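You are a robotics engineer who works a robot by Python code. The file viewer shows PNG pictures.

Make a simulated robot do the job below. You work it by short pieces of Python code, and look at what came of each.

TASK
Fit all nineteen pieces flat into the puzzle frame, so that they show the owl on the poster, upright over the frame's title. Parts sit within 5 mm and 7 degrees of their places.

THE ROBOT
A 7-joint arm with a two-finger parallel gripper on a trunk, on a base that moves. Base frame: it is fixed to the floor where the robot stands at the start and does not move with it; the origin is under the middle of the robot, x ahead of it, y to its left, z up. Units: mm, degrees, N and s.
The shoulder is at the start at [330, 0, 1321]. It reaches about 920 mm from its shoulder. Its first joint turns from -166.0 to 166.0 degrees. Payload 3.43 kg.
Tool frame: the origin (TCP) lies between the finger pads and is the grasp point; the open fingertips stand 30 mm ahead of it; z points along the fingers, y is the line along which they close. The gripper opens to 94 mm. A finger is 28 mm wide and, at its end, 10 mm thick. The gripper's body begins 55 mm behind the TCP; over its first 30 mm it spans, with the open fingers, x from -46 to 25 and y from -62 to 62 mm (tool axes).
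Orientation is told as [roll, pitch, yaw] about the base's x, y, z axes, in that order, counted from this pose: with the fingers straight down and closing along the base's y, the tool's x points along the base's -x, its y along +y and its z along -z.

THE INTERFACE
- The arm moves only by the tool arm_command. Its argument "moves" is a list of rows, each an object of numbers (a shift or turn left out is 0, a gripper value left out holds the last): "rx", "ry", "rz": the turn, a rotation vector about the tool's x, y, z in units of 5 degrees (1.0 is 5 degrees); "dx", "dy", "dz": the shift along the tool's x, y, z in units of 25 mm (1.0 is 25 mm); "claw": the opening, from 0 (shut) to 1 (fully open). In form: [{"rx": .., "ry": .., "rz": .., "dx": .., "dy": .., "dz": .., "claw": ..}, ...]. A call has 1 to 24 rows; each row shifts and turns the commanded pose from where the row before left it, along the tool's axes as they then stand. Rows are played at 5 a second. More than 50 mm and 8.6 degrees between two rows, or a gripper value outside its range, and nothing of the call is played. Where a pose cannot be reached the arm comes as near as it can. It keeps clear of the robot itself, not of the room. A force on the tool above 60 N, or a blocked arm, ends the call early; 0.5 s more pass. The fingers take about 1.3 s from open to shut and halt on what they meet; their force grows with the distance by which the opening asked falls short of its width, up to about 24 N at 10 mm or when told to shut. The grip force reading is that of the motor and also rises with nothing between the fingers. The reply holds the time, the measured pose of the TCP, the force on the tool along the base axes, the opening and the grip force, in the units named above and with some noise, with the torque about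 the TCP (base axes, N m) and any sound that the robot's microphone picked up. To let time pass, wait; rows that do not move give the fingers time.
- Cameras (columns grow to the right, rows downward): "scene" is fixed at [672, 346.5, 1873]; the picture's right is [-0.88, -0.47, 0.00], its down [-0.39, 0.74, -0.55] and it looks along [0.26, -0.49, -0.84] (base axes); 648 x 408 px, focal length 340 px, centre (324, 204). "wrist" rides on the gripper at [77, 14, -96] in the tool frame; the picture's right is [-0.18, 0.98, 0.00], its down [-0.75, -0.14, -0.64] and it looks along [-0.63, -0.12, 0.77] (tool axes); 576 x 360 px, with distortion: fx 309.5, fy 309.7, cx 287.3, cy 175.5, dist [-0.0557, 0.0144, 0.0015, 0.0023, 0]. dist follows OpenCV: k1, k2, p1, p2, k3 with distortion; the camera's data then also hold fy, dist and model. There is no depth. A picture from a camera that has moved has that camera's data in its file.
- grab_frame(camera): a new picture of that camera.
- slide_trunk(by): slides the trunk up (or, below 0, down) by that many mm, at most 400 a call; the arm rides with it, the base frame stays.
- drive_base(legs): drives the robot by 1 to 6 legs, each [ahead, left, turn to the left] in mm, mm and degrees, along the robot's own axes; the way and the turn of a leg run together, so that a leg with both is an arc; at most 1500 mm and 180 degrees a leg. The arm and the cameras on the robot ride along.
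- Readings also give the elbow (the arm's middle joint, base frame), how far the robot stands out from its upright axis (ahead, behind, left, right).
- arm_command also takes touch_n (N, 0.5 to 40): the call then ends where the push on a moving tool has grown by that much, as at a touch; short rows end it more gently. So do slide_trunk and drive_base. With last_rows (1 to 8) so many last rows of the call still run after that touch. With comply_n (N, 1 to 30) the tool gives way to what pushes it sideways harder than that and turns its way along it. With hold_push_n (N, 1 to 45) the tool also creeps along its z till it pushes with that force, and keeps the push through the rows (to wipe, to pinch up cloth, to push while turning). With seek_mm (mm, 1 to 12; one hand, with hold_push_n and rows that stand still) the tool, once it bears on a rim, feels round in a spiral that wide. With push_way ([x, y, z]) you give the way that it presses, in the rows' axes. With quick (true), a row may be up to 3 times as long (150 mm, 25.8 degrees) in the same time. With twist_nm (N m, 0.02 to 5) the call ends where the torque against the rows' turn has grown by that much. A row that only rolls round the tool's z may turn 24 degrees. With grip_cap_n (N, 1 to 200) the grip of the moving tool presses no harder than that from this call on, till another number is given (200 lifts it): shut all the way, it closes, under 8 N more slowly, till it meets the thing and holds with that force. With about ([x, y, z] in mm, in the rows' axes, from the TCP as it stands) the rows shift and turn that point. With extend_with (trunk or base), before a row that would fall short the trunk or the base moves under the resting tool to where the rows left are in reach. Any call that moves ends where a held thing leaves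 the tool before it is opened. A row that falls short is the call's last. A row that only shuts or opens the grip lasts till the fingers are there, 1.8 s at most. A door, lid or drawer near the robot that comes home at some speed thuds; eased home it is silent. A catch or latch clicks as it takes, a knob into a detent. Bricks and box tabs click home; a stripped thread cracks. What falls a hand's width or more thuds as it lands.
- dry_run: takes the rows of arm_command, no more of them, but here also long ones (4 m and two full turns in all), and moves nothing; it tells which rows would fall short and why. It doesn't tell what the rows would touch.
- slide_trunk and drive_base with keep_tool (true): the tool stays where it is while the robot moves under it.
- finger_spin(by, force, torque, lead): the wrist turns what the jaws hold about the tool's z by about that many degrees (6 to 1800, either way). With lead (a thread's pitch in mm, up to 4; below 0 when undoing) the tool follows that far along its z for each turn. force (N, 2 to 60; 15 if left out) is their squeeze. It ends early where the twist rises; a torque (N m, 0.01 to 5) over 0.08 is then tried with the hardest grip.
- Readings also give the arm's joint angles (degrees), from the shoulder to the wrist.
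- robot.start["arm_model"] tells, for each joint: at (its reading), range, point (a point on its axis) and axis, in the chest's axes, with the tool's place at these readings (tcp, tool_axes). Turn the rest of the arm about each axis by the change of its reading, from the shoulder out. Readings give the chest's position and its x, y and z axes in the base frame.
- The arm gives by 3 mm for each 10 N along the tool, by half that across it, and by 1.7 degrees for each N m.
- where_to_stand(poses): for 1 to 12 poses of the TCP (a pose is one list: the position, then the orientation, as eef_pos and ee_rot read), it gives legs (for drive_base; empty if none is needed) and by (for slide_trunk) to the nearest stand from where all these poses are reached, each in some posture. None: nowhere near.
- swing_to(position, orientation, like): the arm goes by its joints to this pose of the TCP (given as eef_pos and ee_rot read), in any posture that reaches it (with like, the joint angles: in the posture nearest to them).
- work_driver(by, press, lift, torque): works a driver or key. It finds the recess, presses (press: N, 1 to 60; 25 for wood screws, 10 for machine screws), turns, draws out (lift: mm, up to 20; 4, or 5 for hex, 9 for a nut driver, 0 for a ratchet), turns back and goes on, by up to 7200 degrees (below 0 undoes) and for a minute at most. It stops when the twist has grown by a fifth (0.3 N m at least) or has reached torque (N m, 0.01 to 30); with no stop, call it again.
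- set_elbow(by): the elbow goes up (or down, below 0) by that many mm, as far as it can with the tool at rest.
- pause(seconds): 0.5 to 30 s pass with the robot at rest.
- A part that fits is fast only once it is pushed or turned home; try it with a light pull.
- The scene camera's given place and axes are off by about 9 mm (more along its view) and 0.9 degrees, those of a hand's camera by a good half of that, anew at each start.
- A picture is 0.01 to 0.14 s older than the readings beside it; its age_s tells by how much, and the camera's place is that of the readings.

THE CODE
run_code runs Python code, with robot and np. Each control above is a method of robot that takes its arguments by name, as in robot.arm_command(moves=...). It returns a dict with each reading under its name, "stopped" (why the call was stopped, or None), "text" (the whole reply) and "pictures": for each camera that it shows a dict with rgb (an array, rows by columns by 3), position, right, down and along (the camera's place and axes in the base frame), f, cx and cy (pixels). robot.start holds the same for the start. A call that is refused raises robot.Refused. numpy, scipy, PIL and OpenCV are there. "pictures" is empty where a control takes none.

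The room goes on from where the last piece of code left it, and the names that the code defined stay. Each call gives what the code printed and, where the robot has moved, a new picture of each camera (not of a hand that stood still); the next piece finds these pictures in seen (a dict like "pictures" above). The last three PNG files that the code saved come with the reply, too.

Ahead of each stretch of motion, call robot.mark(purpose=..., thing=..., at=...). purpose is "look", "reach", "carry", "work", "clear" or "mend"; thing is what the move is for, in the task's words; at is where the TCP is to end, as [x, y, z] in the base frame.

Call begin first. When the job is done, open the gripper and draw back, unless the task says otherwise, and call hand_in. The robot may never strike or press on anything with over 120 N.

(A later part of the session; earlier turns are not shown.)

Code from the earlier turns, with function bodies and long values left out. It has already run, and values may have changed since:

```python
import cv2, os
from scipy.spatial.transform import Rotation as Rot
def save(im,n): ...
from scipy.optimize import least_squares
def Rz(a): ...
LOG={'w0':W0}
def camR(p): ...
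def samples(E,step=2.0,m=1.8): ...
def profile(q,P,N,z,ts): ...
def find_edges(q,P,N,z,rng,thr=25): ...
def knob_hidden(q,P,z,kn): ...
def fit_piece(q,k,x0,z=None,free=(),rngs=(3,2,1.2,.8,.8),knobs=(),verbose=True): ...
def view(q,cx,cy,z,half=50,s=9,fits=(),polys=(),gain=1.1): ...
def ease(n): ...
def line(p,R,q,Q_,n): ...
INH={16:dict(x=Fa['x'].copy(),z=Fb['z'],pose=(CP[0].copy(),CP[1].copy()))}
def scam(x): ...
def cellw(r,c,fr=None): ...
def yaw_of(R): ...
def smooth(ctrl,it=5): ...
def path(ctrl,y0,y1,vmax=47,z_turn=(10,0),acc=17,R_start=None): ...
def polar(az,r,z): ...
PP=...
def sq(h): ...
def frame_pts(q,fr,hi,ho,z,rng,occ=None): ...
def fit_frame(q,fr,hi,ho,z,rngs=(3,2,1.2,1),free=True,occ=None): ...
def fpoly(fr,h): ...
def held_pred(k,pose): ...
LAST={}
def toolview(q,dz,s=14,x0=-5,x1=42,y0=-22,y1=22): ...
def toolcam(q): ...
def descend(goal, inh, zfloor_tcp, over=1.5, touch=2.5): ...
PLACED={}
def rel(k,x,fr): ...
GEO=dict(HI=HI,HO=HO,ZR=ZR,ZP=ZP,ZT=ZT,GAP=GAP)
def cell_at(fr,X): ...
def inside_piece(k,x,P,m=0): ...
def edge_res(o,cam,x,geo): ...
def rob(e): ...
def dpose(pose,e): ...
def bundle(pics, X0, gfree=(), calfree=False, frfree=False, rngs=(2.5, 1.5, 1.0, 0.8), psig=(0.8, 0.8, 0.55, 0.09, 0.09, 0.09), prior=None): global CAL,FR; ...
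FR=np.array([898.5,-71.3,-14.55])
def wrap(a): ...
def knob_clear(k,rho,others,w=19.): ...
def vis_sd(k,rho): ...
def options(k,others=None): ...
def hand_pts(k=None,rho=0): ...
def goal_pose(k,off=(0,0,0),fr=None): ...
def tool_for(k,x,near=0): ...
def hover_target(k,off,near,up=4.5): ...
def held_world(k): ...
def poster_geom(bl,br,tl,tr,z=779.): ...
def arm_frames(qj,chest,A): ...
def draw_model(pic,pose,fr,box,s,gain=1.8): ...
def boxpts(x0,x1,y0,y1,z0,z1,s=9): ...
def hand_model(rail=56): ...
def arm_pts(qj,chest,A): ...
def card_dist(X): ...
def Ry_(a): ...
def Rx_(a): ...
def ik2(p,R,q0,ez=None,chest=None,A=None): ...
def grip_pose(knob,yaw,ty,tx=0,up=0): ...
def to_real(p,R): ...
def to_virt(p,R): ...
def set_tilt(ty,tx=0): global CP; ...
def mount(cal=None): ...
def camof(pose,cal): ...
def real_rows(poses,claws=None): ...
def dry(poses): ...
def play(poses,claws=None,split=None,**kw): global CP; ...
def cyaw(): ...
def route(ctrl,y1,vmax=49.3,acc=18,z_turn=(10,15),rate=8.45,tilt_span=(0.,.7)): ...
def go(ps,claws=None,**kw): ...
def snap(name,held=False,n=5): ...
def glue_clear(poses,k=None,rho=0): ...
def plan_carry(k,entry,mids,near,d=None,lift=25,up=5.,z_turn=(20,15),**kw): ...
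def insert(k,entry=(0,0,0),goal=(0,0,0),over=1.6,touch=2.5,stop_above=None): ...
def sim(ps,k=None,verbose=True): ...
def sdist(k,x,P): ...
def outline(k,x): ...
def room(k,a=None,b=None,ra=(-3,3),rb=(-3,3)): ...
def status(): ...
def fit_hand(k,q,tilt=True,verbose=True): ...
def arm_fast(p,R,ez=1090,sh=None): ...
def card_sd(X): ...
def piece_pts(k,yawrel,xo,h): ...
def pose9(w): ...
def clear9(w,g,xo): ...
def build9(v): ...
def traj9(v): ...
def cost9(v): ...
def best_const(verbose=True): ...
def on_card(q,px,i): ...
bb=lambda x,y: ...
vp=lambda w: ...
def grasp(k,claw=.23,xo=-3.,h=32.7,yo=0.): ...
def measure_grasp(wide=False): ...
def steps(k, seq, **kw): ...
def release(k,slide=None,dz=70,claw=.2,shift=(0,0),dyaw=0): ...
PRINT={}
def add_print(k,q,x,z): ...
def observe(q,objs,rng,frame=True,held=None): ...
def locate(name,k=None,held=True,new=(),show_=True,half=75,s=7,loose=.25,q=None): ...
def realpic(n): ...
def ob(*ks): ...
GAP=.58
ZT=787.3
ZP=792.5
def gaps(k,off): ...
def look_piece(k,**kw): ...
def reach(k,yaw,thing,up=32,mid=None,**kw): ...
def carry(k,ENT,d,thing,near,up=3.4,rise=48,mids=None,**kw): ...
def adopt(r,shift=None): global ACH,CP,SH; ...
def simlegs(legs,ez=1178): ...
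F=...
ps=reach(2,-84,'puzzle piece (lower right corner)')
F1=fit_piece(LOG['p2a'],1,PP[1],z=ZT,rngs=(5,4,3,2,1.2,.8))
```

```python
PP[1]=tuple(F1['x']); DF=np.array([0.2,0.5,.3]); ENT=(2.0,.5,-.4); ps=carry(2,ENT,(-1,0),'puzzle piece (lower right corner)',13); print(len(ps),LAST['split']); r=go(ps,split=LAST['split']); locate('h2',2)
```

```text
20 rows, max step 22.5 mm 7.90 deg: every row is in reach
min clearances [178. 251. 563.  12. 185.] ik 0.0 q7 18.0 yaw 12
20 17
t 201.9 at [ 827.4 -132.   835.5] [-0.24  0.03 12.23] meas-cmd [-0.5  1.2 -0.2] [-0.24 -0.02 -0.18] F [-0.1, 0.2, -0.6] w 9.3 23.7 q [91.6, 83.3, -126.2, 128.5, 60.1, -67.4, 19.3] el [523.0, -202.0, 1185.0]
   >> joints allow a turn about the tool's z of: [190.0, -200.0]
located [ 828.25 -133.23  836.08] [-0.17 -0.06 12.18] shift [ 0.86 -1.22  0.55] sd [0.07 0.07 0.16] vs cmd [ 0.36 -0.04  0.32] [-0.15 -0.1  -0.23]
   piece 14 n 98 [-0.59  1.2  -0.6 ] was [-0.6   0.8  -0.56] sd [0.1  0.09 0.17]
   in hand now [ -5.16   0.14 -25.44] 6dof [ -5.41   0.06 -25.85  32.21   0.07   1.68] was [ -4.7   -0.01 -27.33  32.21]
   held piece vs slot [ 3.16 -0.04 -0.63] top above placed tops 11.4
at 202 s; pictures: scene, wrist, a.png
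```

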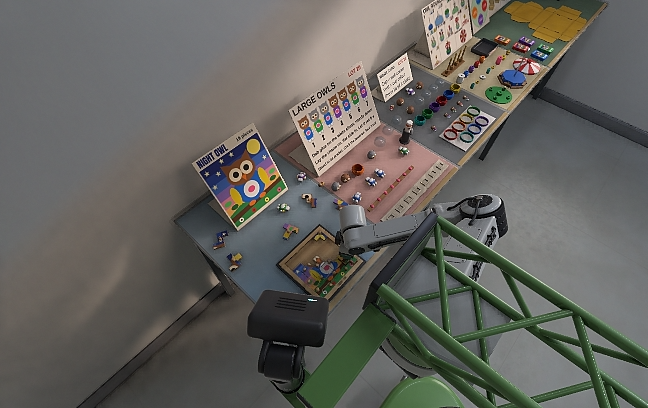

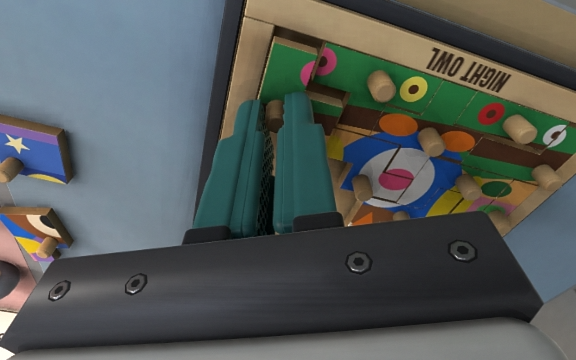

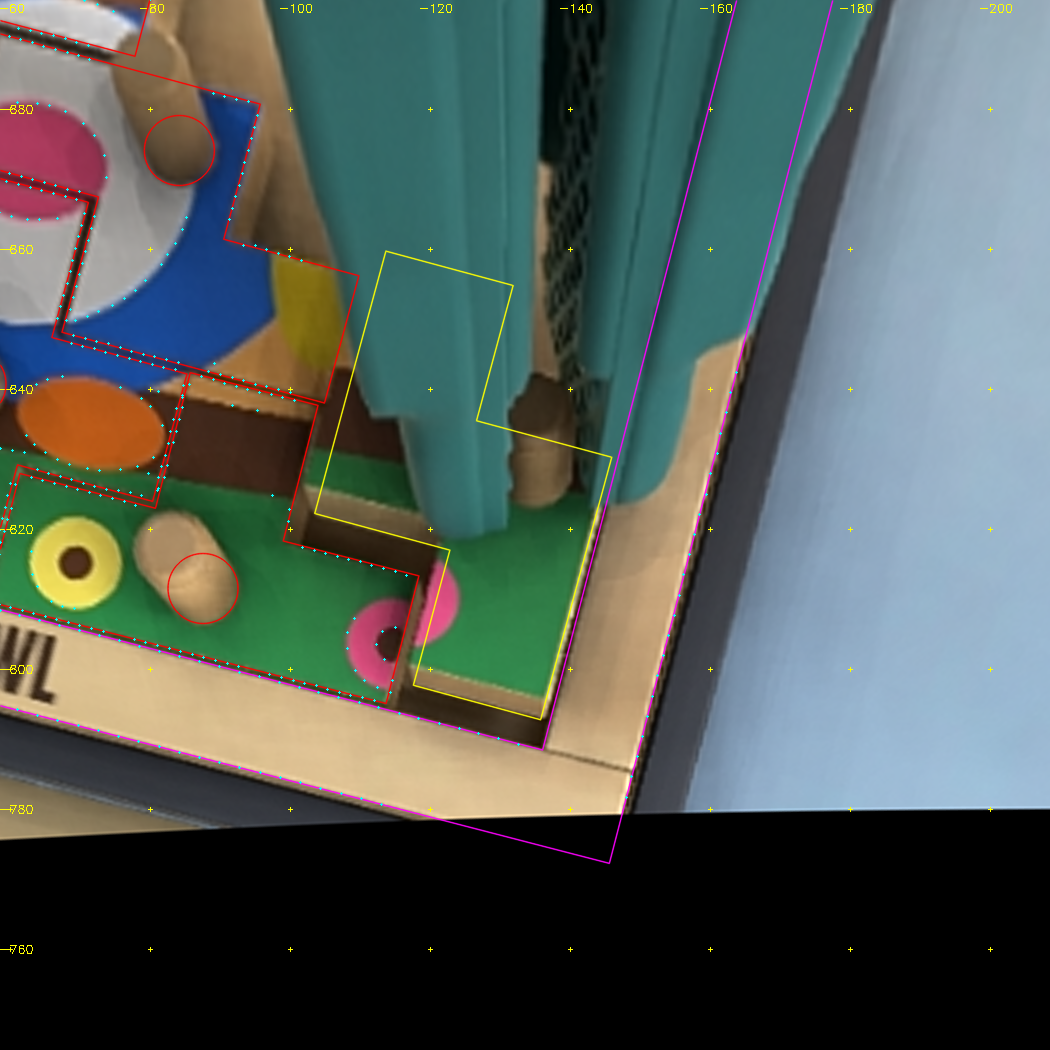

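```python
def handviews(k,names,half=42,s=8):
    ims=[]
    for n in names:
        q=LOG[n]; qq=toolcam(q); F=fit_piece(qq,k,INH[k][:3],z=-INH[k][3],rngs=(1.6,1.2,.8,.8))
        ims.append(view(qq,0,0,-INH[k][3],half,s,[(k,dict(x=INH[k][:3],pts=F['pts']))],gain=min(2.2,150/np.percentile(q['rgb'][:200],70))))
    save(np.hstack(ims),'a.png')
handviews(2,['p2b','h2'])
```

```text
piece 2 [ -4.7   -0.01 -27.33] z -32.2 gap 0.58 rms 0.08 n 40/40 sd [0.1  0.09 0.3 ]
piece 2 [ -5.16   0.14 -25.44] z -32.2 gap 0.58 rms 0.13 n 38/41 sd [0.11 0.1  0.28]
at 202 s; pictures: a.png
```

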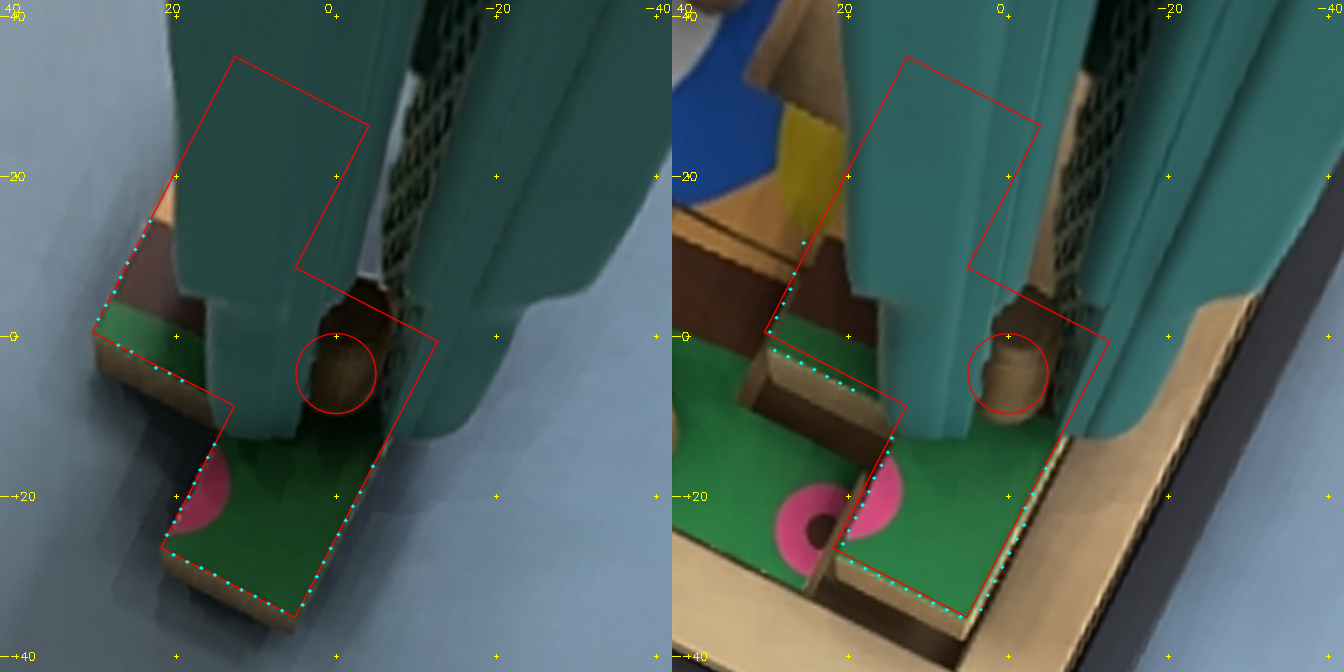

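```python
def fit6(k,q,x0,zs=1.5,ts=(2.,3.),ys=.3,rng=.9):
    qq=toolcam(q); I=INH[k]; GEO.update(ZH=-I[3]); o=observe(qq,{k:(k,np.array(x0),'ZH')},rng,frame=False)[0]; c=np.array(qq['position']); D=o['d']@camR(qq).T
    def fun(v):
        Rp=Rot.from_rotvec(np.radians([v[4],v[5],0])).as_matrix()@Rz(v[2]); p=np.array([v[0],v[1],-v[3]]); n=Rp[:,2]
        X=c+D*(((p-c)@n)/(D@n))[:,None]; e=np.sum((((X-p)@Rp)[:,:2]-o['p'])*o['n'],1)+GAP
        return np.r_[rob(e/o['sig']*2)/2,(v[3]-I[3])/zs,v[4]/ts[0],v[5]/ts[1],v[1]/ys]
    s_=least_squares(fun,np.r_[x0,I[3],0,0]); sd=np.sqrt(np.diag(np.linalg.inv(s_.jac.T@s_.jac))); print(len(o['p']),s_.x.round(2),'sd',sd.round(2),'cost %.1f'%s_.cost); return s_.x
fit6(2,LOG['p2b'],INH[2][:3]); fit6(2,LOG['h2'],LAST['inh']); fit6(2,LOG['h2'],LAST['inh'],ts=(.3,3))
ims=[]
for n in ('p2b','h2'):
    a=LOG[n]['rgb'].astype(float)[20:160,235:365]; a=a*min(3,140/np.percentile(a,80)); ims.append(cv2.resize(np.clip(a,0,255).astype(np.uint8),None,fx=6,fy=6,interpolation=cv2.INTER_CUBIC))
for im in ims:
    for g in range(0,840,60): cv2.line(im,(0,g),(780,g),(255,255,255),1); cv2.line(im,(g,0),(g,840),(255,255,255),1)
save(np.hstack(ims),'a.png')
```

```text
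46 [ -4.8    0.02 -27.25  32.15   0.22   0.6 ] sd [0.49 0.1  0.3  1.07 1.56 1.33] cost 1.1
46 [ -5.44   0.06 -25.84  32.43   0.7    1.99] sd [0.47 0.08 0.25 1.01 1.49 1.26] cost 3.3
46 [ -5.41   0.06 -25.85  32.2    0.02   1.66] sd [0.46 0.07 0.25 0.85 0.3  1.1 ] cost 3.4
at 202 s; pictures: a.png
```

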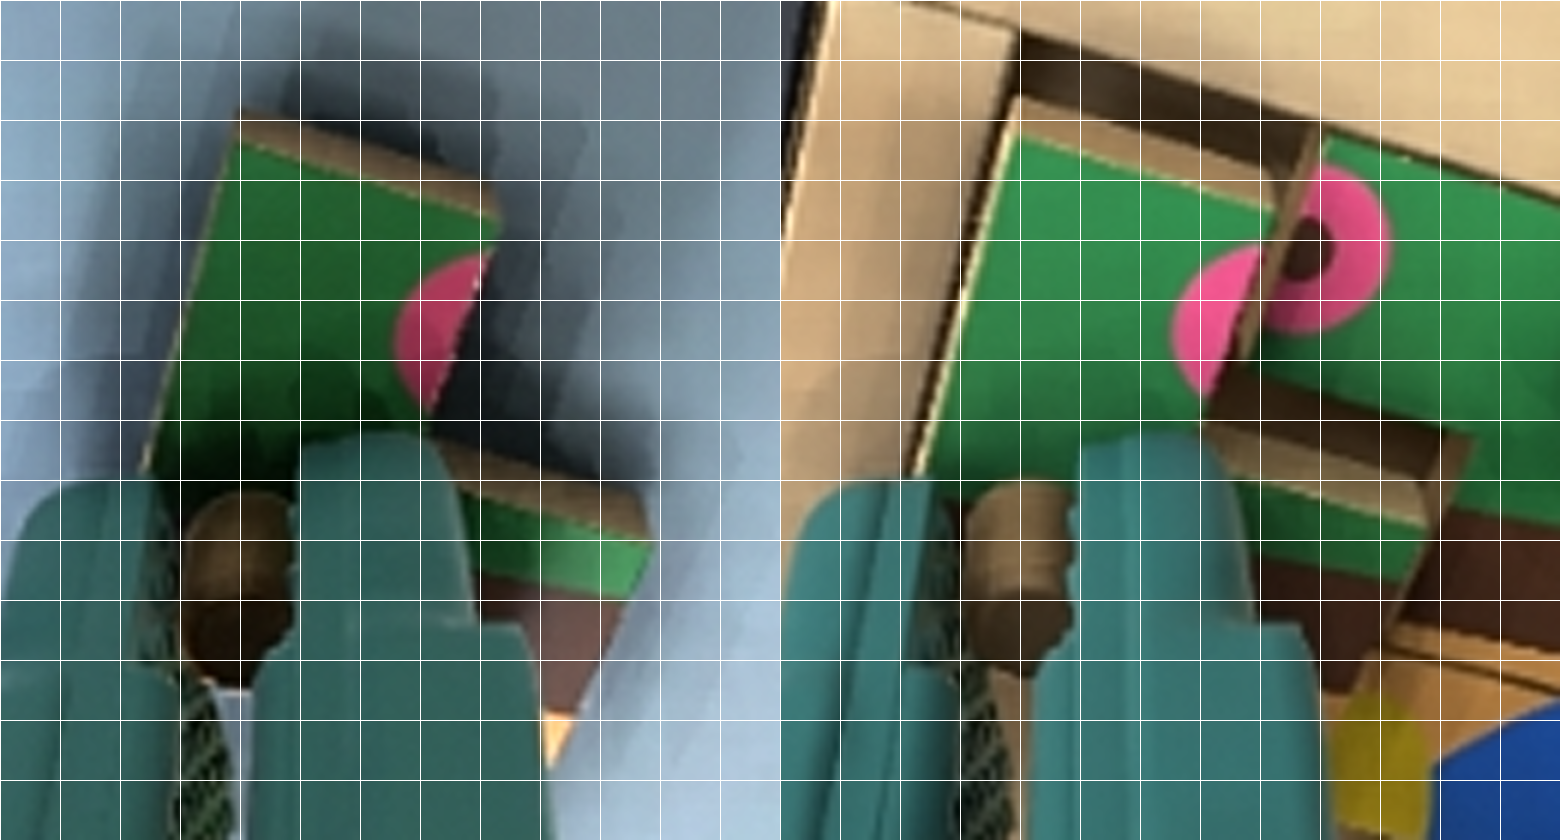

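```python
INH[2][:]=[-5.3,.05,-26.0,32.3]; print(rel(2,held_world(2),FR),gaps(2,(2.2,.7,-.3)),gaps(2,(-.3,1.3,-.2)))
r=insert(2,(2.2,0.7,-0.3),(-0.5,1.2,-0.2)); locate('d2',2)
```

```text
[ 2.59185807 -0.26182148  0.69218938] {'wall': 1.533, 6: 21.702, 14: 1.552, 3: 2.192} {'wall': 0.55, 6: 21.1, 14: 0.915, 3: 0.787}
correction [-0.28  0.81] -0.99 above entry 2.9
t 204.1 at [ 825. -130.  826.] [-0.14 -0.02 11.65] meas-cmd [-0.4  1.1  3.1] [-0.13 -0.05  0.13] F [-0.4, 0.2, 0.4] w 9.3 23.9 q [91.8, 82.1, -127.2, 128.0, 58.7, -67.2, 19.9] el [523.0, -203.0, 1176.0]
   >> joints allow a turn about the tool's z of: [190.0, -210.0]
STOPPED stopped in row 8: the force on the tool changed by as much as was asked; the commanded pos (of 10)
located [ 825.81 -130.43  826.51] [-0.14 -0.09 11.67] shift [ 0.83 -0.38  0.51] sd [0.06 0.07 0.16] vs cmd [0.47 0.74 0.51] [-0.12 -0.12  0.15]
   in hand now [ -5.66  -0.28 -27.71] 6dof [ -5.69  -0.2  -27.54  32.28  -0.02   0.42] was [ -5.3    0.05 -26.    32.3 ]
   held piece vs slot [-0.49  1.9   0.18] top above placed tops 1.7
at 204 s; pictures: scene, wrist, a.png
```

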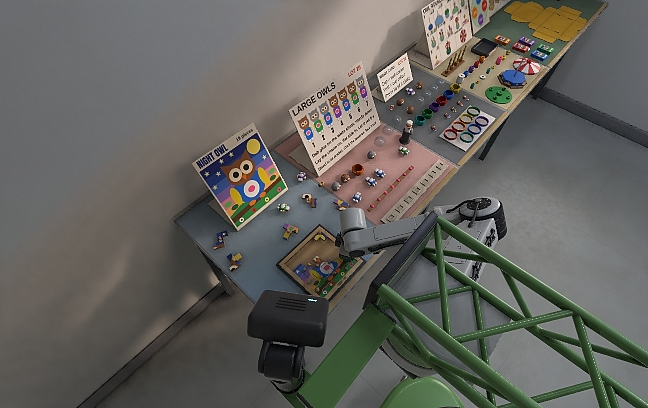

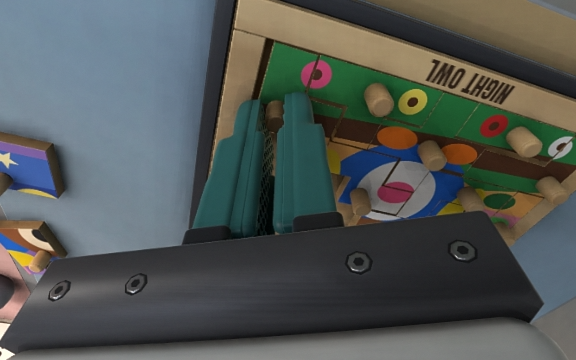

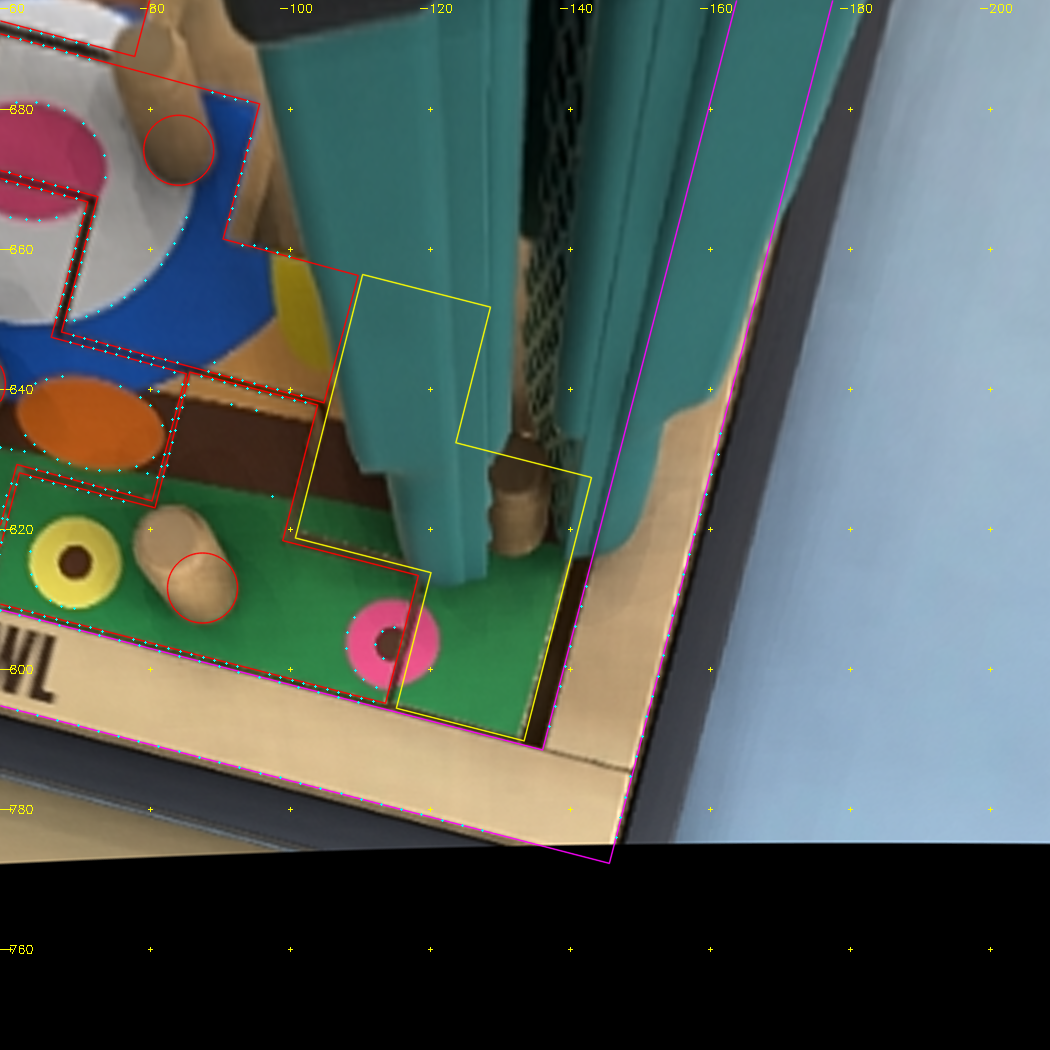

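```python
INH[2][:]=[-4.8,-.1,-27.5,33.9]
r=release(2,dz=64); locate('v2',2,held=False,new=(2,),loose=.4); status()
Fz=fit_piece(LOG['v2'],2,PLACED[2],z=ZP,free=('z',),rngs=(1.2,.8,.8))
```

```text
t 206.0 at [ 825.3 -127.9  890.5] [-0.12 -0.03 11.71] meas-cmd [-0.   3.3  0.5] [-0.11 -0.05  0.18] F [0.7, 0.6, -1.1] w 19.3 0.1 q [93.2, 88.3, -120.1, 134.5, 66.5, -70.4, 20.5] el [514.0, -203.0, 1218.0]
   >> joints allow a turn about the tool's z of: [170.0, -210.0]
located [ 825.99 -129.39  890.95] [-0.17 -0.04 11.7 ] shift [ 0.65 -1.5   0.49] sd [0.17 0.15 0.2 ] vs cmd [0.65 1.77 0.95] [-0.15 -0.08  0.18]
   piece 2 n 74 [ 0.03  2.04 -1.1 ] was [ 0.03  1.98 -1.32] sd [0.18 0.15 0.37]
{16: [1.5, 0.7, -0.2], 15: [1.0, -0.4, -0.0], 17: [0.6, -0.6, -0.2], 18: [0.5, 0.0, -0.4], 7: [1.0, 0.6, 0.3], 9: [1.6, 0.7, -0.1], 12: [-0.1, 0.9, -0.2], 6: [-0.2, 1.7, -0.6], 14: [-0.5, 1.4, -0.4], 3: [-0.2, 2.4, 0.1], 2: [0.0, 2.0, -1.1]}
piece 2 [ 821.35 -131.6   -15.46] z 792.0 gap 0.58 rms 0.10 n 61/69 sd [0.16 0.07 0.2  0.46]
at 206 s; pictures: scene, wrist, a.png
```

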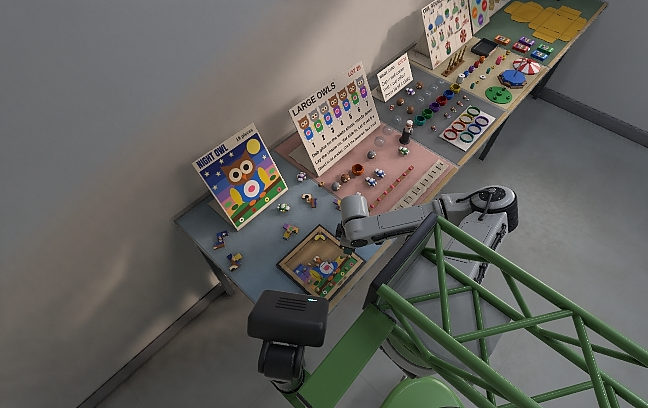

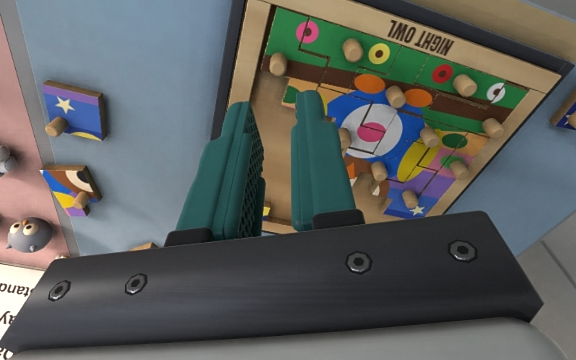

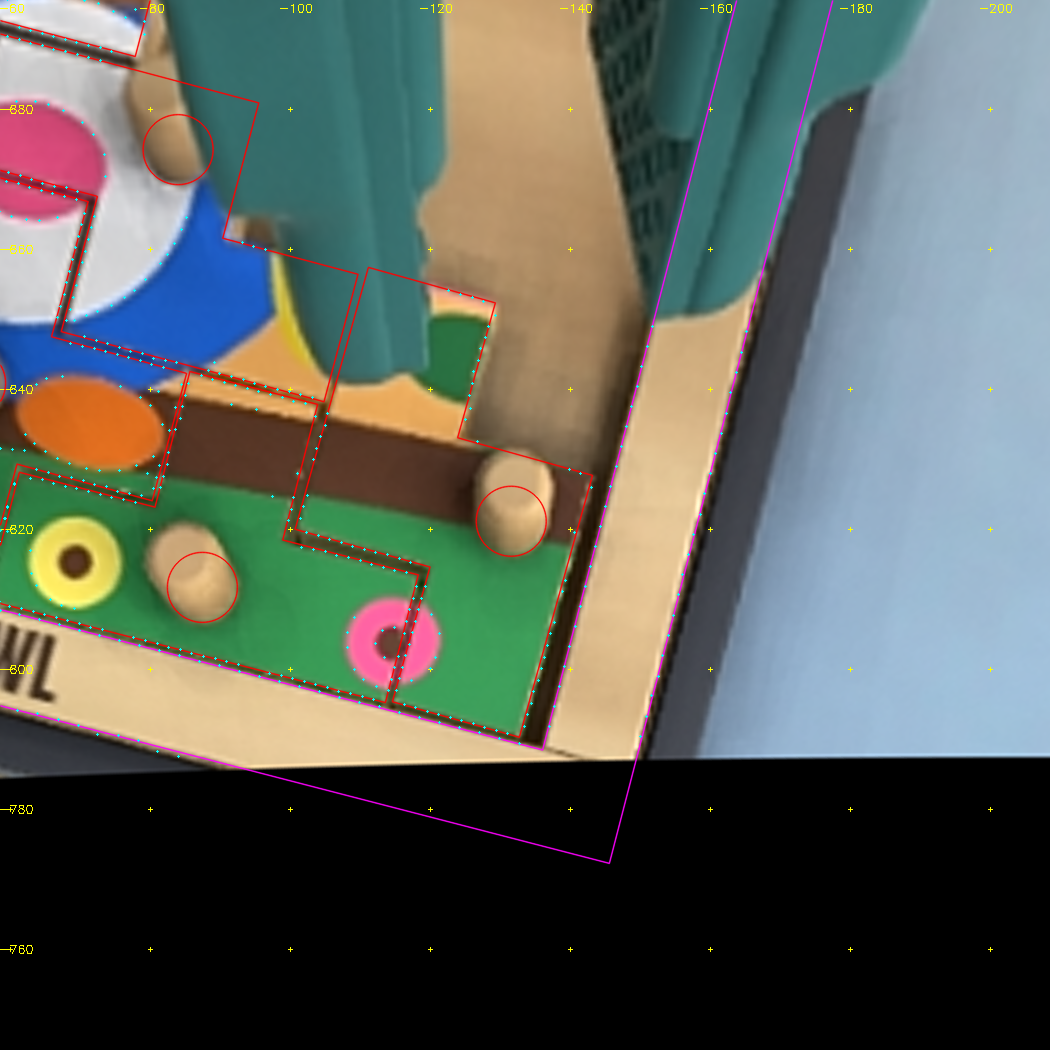

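```python
DF=np.array([0.,1.,.3]); ps=reach(8,17,'puzzle piece (right wing, T shape)'); r=go(ps,[.23]*len(ps)); look_piece(8)
```

```text
8 rows, max step 45.4 mm 1.05 deg: every row is in reach
min clearances [125. 199. 572.  33. 225.] ik 0.0 q7 10.0
t 208.0 at [1065.5 -118.9  842. ] [-0.2   0.16 16.77] meas-cmd [-0.   3.  -0.3] [-0.24  0.09 -0.23] F [-0.6, 0.2, 0.4] w 21.5 0.1 q [56.1, 79.6, -111.5, 93.2, 77.4, -69.8, 10.9] el [748.0, -169.0, 1169.0]
   >> joints allow a turn about the tool's z of: [200.0, -180.0]
piece 8 [1062.2  -121.91    4.18] z 787.3 gap 0.58 rms 0.12 n 69/74 sd [0.05 0.06 0.18]
piece at [1062.25 -121.91    4.24] dz 0.15 offset [-3.26 -2.98] above 54.8 rho 12.53
at 208 s; pictures: scene, wrist, a.png
```

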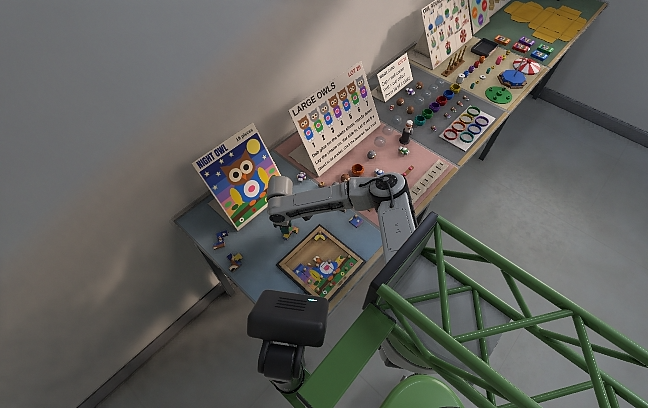

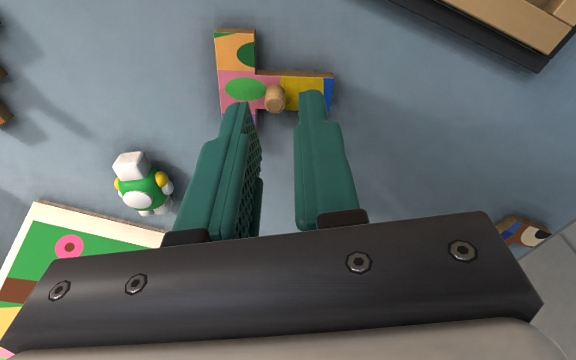

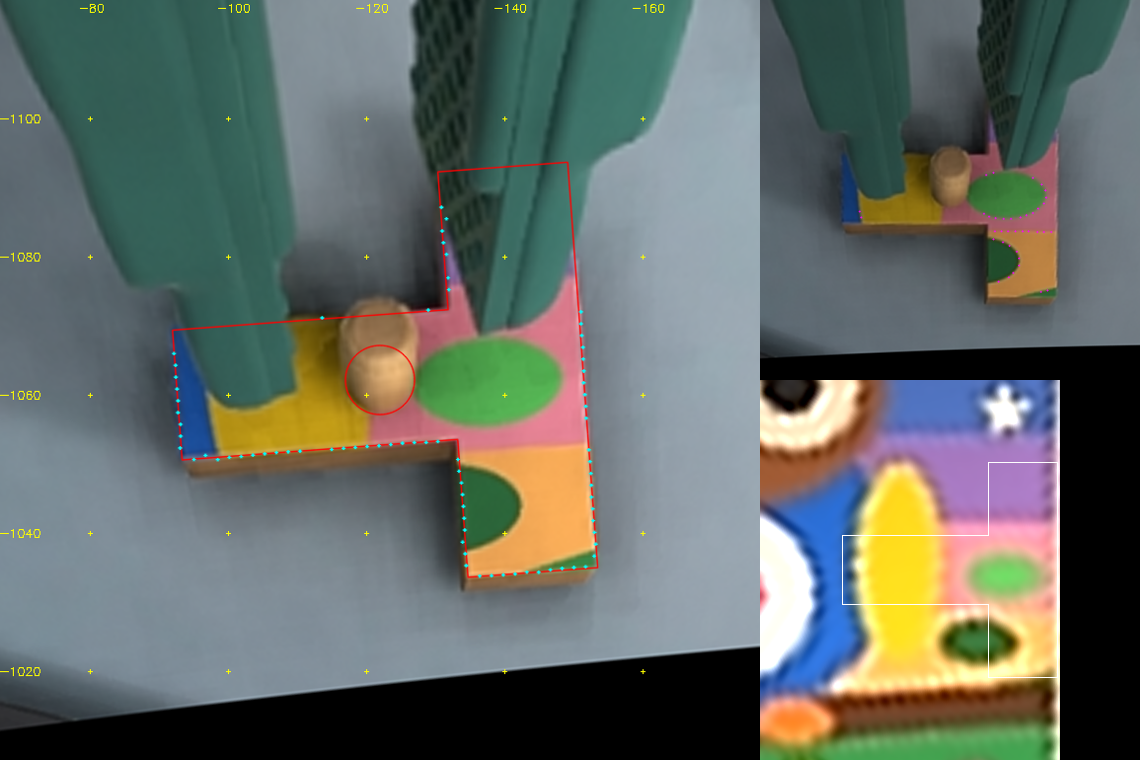

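```python
r=grasp(8,xo=-4); ENT=room(8,a=2.0)
```

```text
t 210.4 at [1066.5 -121.7  821.2] [-0.22  0.26 16.83] meas-cmd [0.4 2.1 1. ] [-0.28  0.18 -0.17] F [0.6, 0.0, 1.6] w 9.3 24.1 q [55.5, 77.4, -112.4, 90.5, 76.0, -68.6, 9.7] el [753.0, -163.0, 1157.0]
   >> mean force: [-0.23, -0.18, 1.36]
   >> joints allow a turn about the tool's z of: [200.0, -180.0]
piece 8 [ -3.23  -0.08 -12.87] z -33.3 gap 0.58 rms 0.11 n 53/54 sd [0.08 0.06 0.17]
in hand [ -3.23  -0.08 -12.87  33.31] expected yaw -12.53 heights [32.7  33.92 33.32]
best entry [ 2.    0.63 -0.  ] gap 1.51 {'wall': 1.51, 14: 1.52, 2: 1.64}
at 210 s; pictures: scene, wrist, a.png
```

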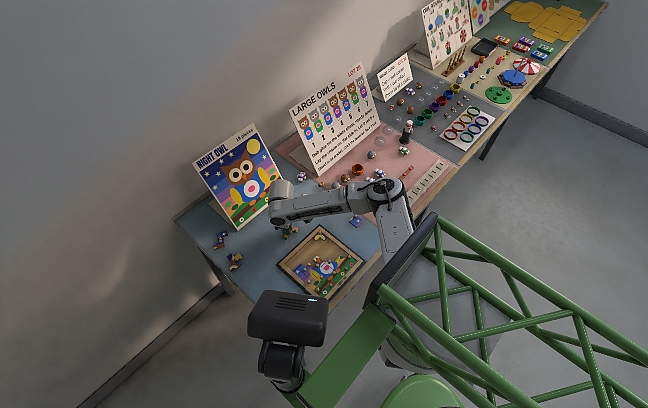

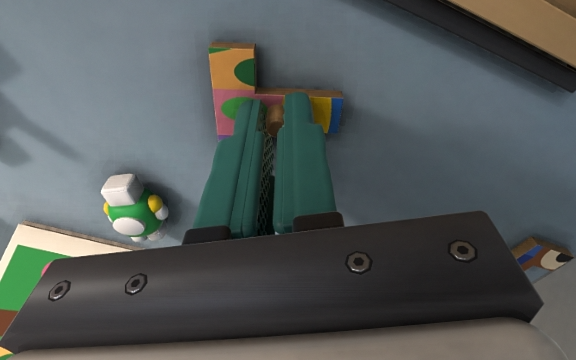

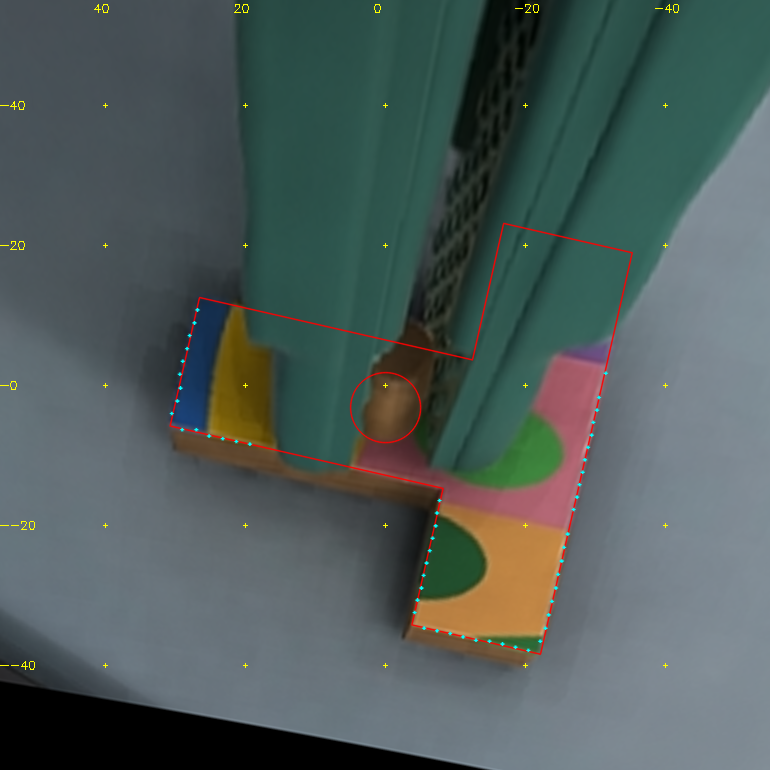

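```python
DF=np.array([0.4,0.4,.4]); ENT=(2.0,.6,0); ps=carry(8,ENT,(-1,0),'puzzle piece (right wing, T shape)',0); print(len(ps),LAST['split']); r=go(ps,split=LAST['split']); locate('h8',8)
```

```text
11 rows, max step 41.4 mm 4.66 deg: every row is in reach
min clearances [109. 193. 574.  12. 215.] ik 0.0 q7 34.0 yaw -2
11 8
t 213.0 at [ 870.8 -122.8  837.5] [-0.13  0.01 -1.68] meas-cmd [0.7 1.9 0.8] [-0.13  0.01 -0.05] F [0.3, 0.8, 0.4] w 9.3 24.5 q [86.2, 80.5, -121.3, 125.3, 62.8, -71.2, 34.3] el [558.0, -203.0, 1168.0]
   >> joints allow a turn about the tool's z of: [170.0, -220.0]
located [ 871.48 -123.98  838.1 ] [-0.14 -0.03 -1.7 ] shift [ 0.63 -1.22  0.57] sd [0.12 0.1  0.12] vs cmd [1.38 0.7  1.33] [-0.14 -0.03 -0.06]
   in hand now [ -3.15  -0.09 -13.03] 6dof [ -3.35   0.05 -13.28  32.98  -0.05   1.06] was [ -3.23  -0.08 -12.87  33.31]
   held piece vs slot [ 3.7   1.06 -0.06] top above placed tops 12.3
at 213 s; pictures: scene, wrist, a.png
```

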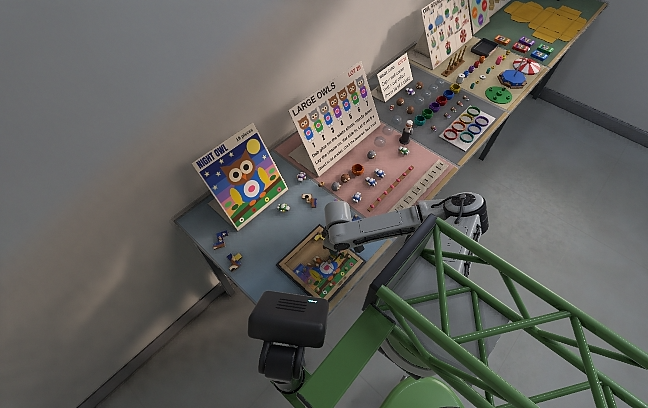

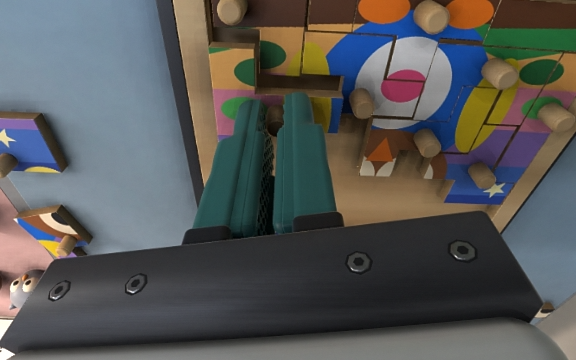

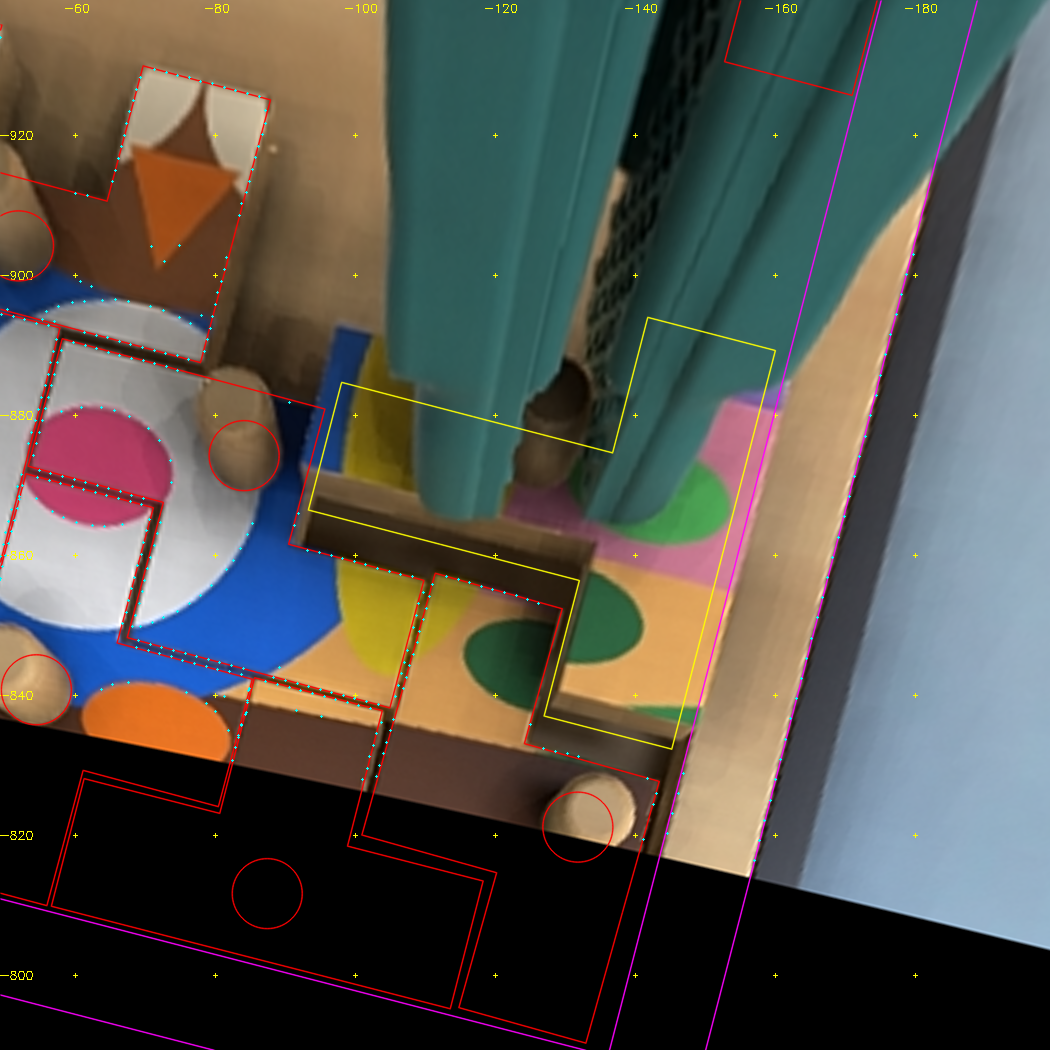

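```python
INH[8][:3]=[-3.2,-.05,-13.05]
r=insert(8,(2.6,0.6,0),(-0.7,-0.5,0)); locate('d8',8)
```

```text
correction [-1.1  -0.56] 0.24 above entry 3.9
t 215.4 at [ 864.2 -123.2  825.4] [-0.13 -0.13 -1.15] meas-cmd [-1.2  2.   2.5] [-0.13 -0.12  0.25] F [2.7, -0.1, 2.0] w 9.3 23.5 q [86.5, 80.4, -123.2, 124.9, 61.5, -69.7, 34.0] el [556.0, -203.0, 1164.0]
   >> joints allow a turn about the tool's z of: [170.0, -220.0]
STOPPED stopped in row 10: the force on the tool changed by as much as was asked; the commanded po (of 10)
located [ 865.92 -124.27  825.92] [-0.14 -0.13 -1.13] shift [ 1.69 -1.1   0.54] sd [0.11 0.09 0.11] vs cmd [0.49 0.91 0.54] [-0.15 -0.12  0.27]
   piece 14 n 112 [-0.64  1.28 -0.77] was [-0.46  1.33 -0.46] sd [0.1  0.09 0.13]
   piece 2 n 37 [-0.04  1.9  -0.94] was [ 0.12  1.87 -1.15] sd [0.16 0.1  0.21]
   in hand now [ -3.34   0.05 -12.45] 6dof [ -3.24   0.04 -12.42  33.29  -0.31  -0.89] was [ -3.2   -0.05 -13.05  33.31]
   held piece vs slot [-1.52 -0.6   0.33] top above placed tops 0.1
at 215 s; pictures: scene, wrist, a.png
```

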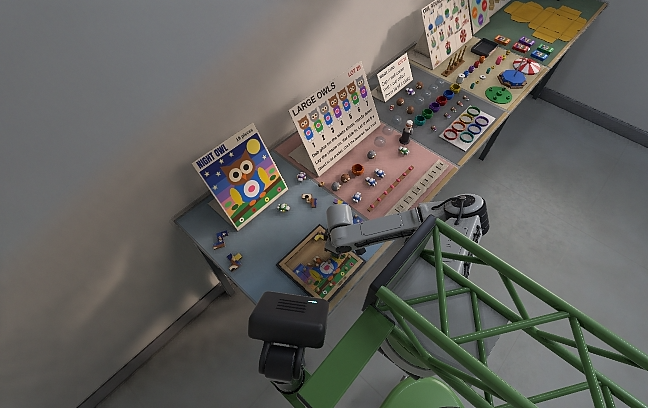

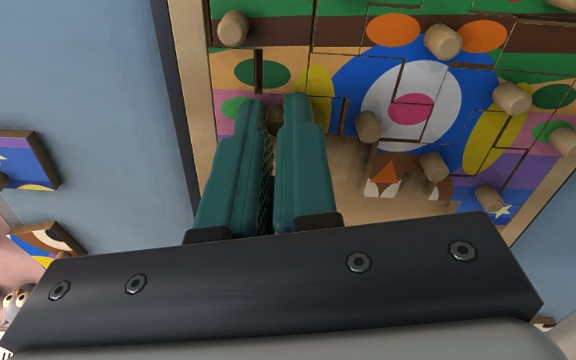

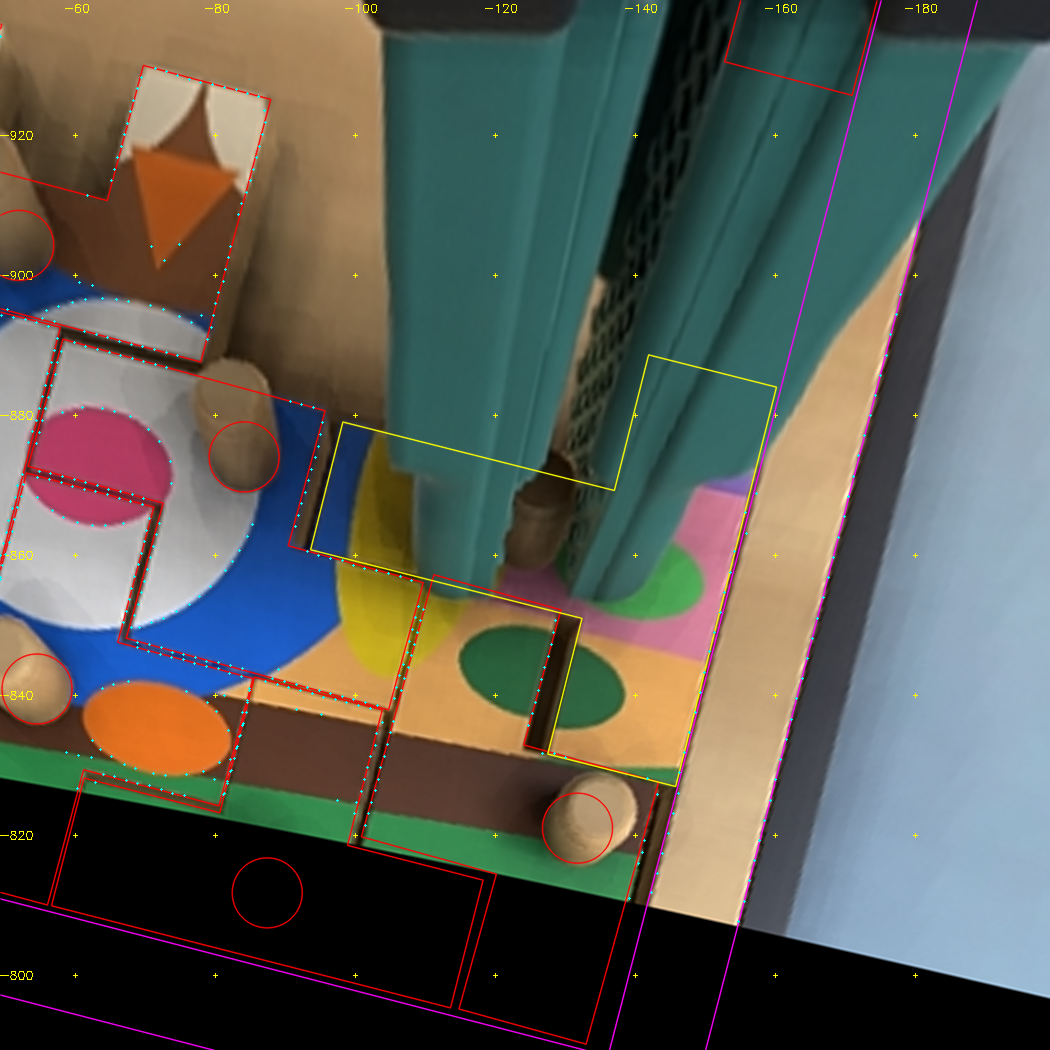

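```python
r=release(8,dz=64,dyaw=10); locate('v8',8,held=False,new=(8,2),loose=.4); status()
```

```text
t 217.6 at [ 864.7 -122.7  888.8] [-0.19  0.08  8.82] meas-cmd [-0.7  2.5 -0.5] [-0.2   0.05  0.22] F [-0.7, 0.7, -0.3] w 19.2 0.0 q [87.2, 87.4, -117.1, 130.9, 69.4, -71.9, 25.3] el [556.0, -209.0, 1208.0]
   >> joints allow a turn about the tool's z of: [160.0, -210.0]
located [ 865.99 -123.76  888.97] [-0.12  0.12  8.72] shift [ 1.27 -1.09  0.14] sd [0.19 0.16 0.15] vs cmd [ 0.56  1.42 -0.4 ] [-0.14  0.1   0.12]
   piece 9 n 123 [ 1.52  0.64 -0.03] was [1.49 0.85 0.04] sd [0.14 0.15 0.15]
   piece 14 n 106 [-0.81  1.51 -0.56] was [-0.64  1.28 -0.77] sd [0.13 0.11 0.22]
   piece 2 n 41 [-0.19  1.9  -0.49] was [-0.04  1.9  -0.94] sd [0.26 0.3  0.67]
   piece 8 n 142 [-1.4  -0.35  0.52] was [-1.52 -0.6   0.33] sd [0.13 0.09 0.15]
{16: [1.4, 0.7, 0.0], 15: [1.0, -0.3, 0.1], 17: [0.6, -0.6, -0.2], 18: [0.5, 0.1, -0.3], 7: [1.1, 0.6, 0.3], 9: [1.5, 0.6, -0.0], 12: [-0.2, 0.9, -0.3], 6: [-0.2, 1.7, -0.5], 14: [-0.8, 1.5, -0.6], 3: [-0.2, 2.5, 0.1], 2: [-0.2, 1.9, -0.5], 8: [-1.4, -0.3, 0.5]}
at 218 s; pictures: scene, wrist, a.png
```

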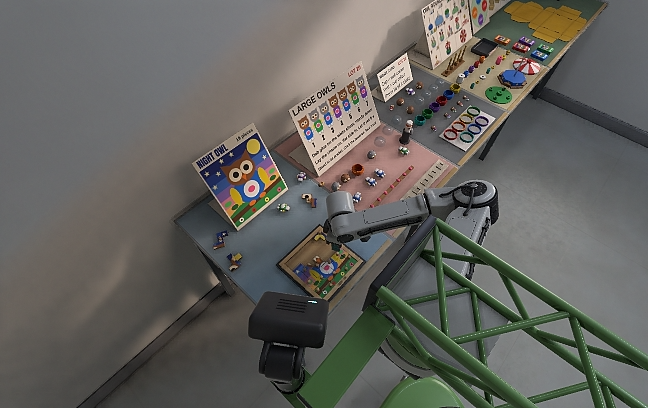

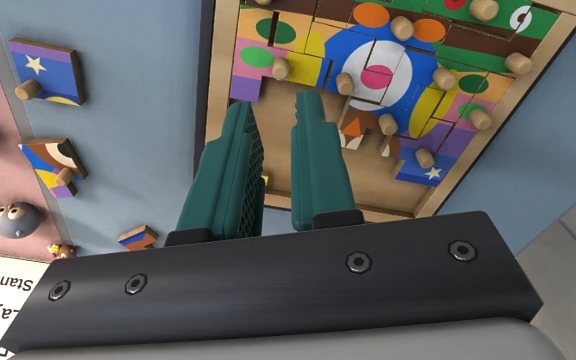

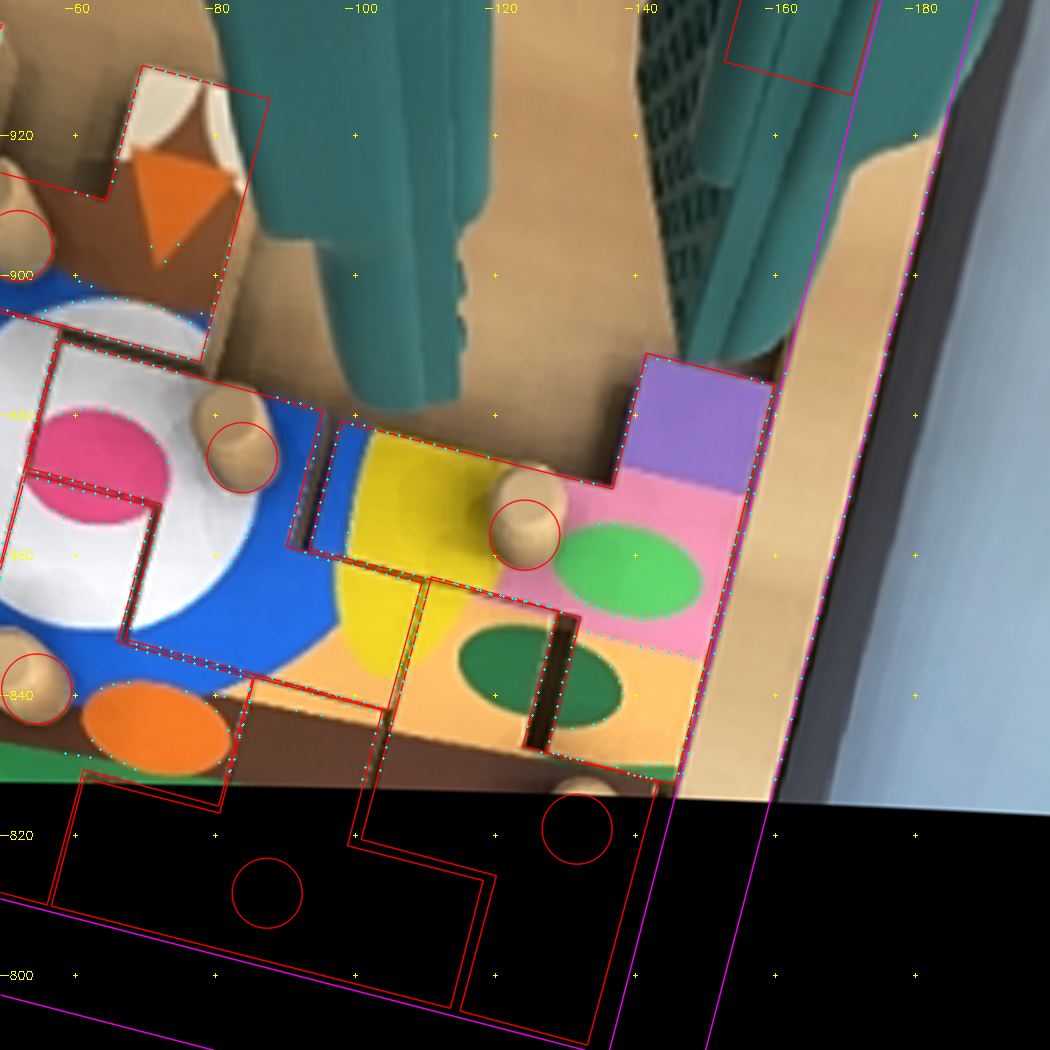

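```python
DF=np.array([0.,1.8,.3]); ps=reach(11,60,'puzzle piece (right cheek and wing tip)'); r=go(ps,[.23]*len(ps)); look_piece(11)
```

```text
9 rows, max step 29.2 mm 8.29 deg: every row is in reach
min clearances [149. 224. 361.  33. 225.] ik 0.0 q7 -60.0
t 219.8 at [ 949.6 -307.5  843.3] [-0.08  0.31 60.22] meas-cmd [-0.9  1.5  1. ] [-0.3   0.08  0.22] F [0.6, 0.7, 0.0] w 21.2 0.1 q [71.8, 84.4, -115.3, 84.0, 86.4, -64.4, -59.6] el [654.0, -205.0, 1191.0]
   >> joints allow a turn about the tool's z of: [230.0, -110.0]
piece 11 [ 948.3  -309.75   90.12] z 787.3 gap 0.58 rms 0.11 n 64/67 sd [0.06 0.05 0.13]
piece at [ 948.36 -309.71   90.07] dz 0.15 offset [-1.26 -2.25] above 56.2 rho -29.85
at 220 s; pictures: scene, wrist, a.png
```

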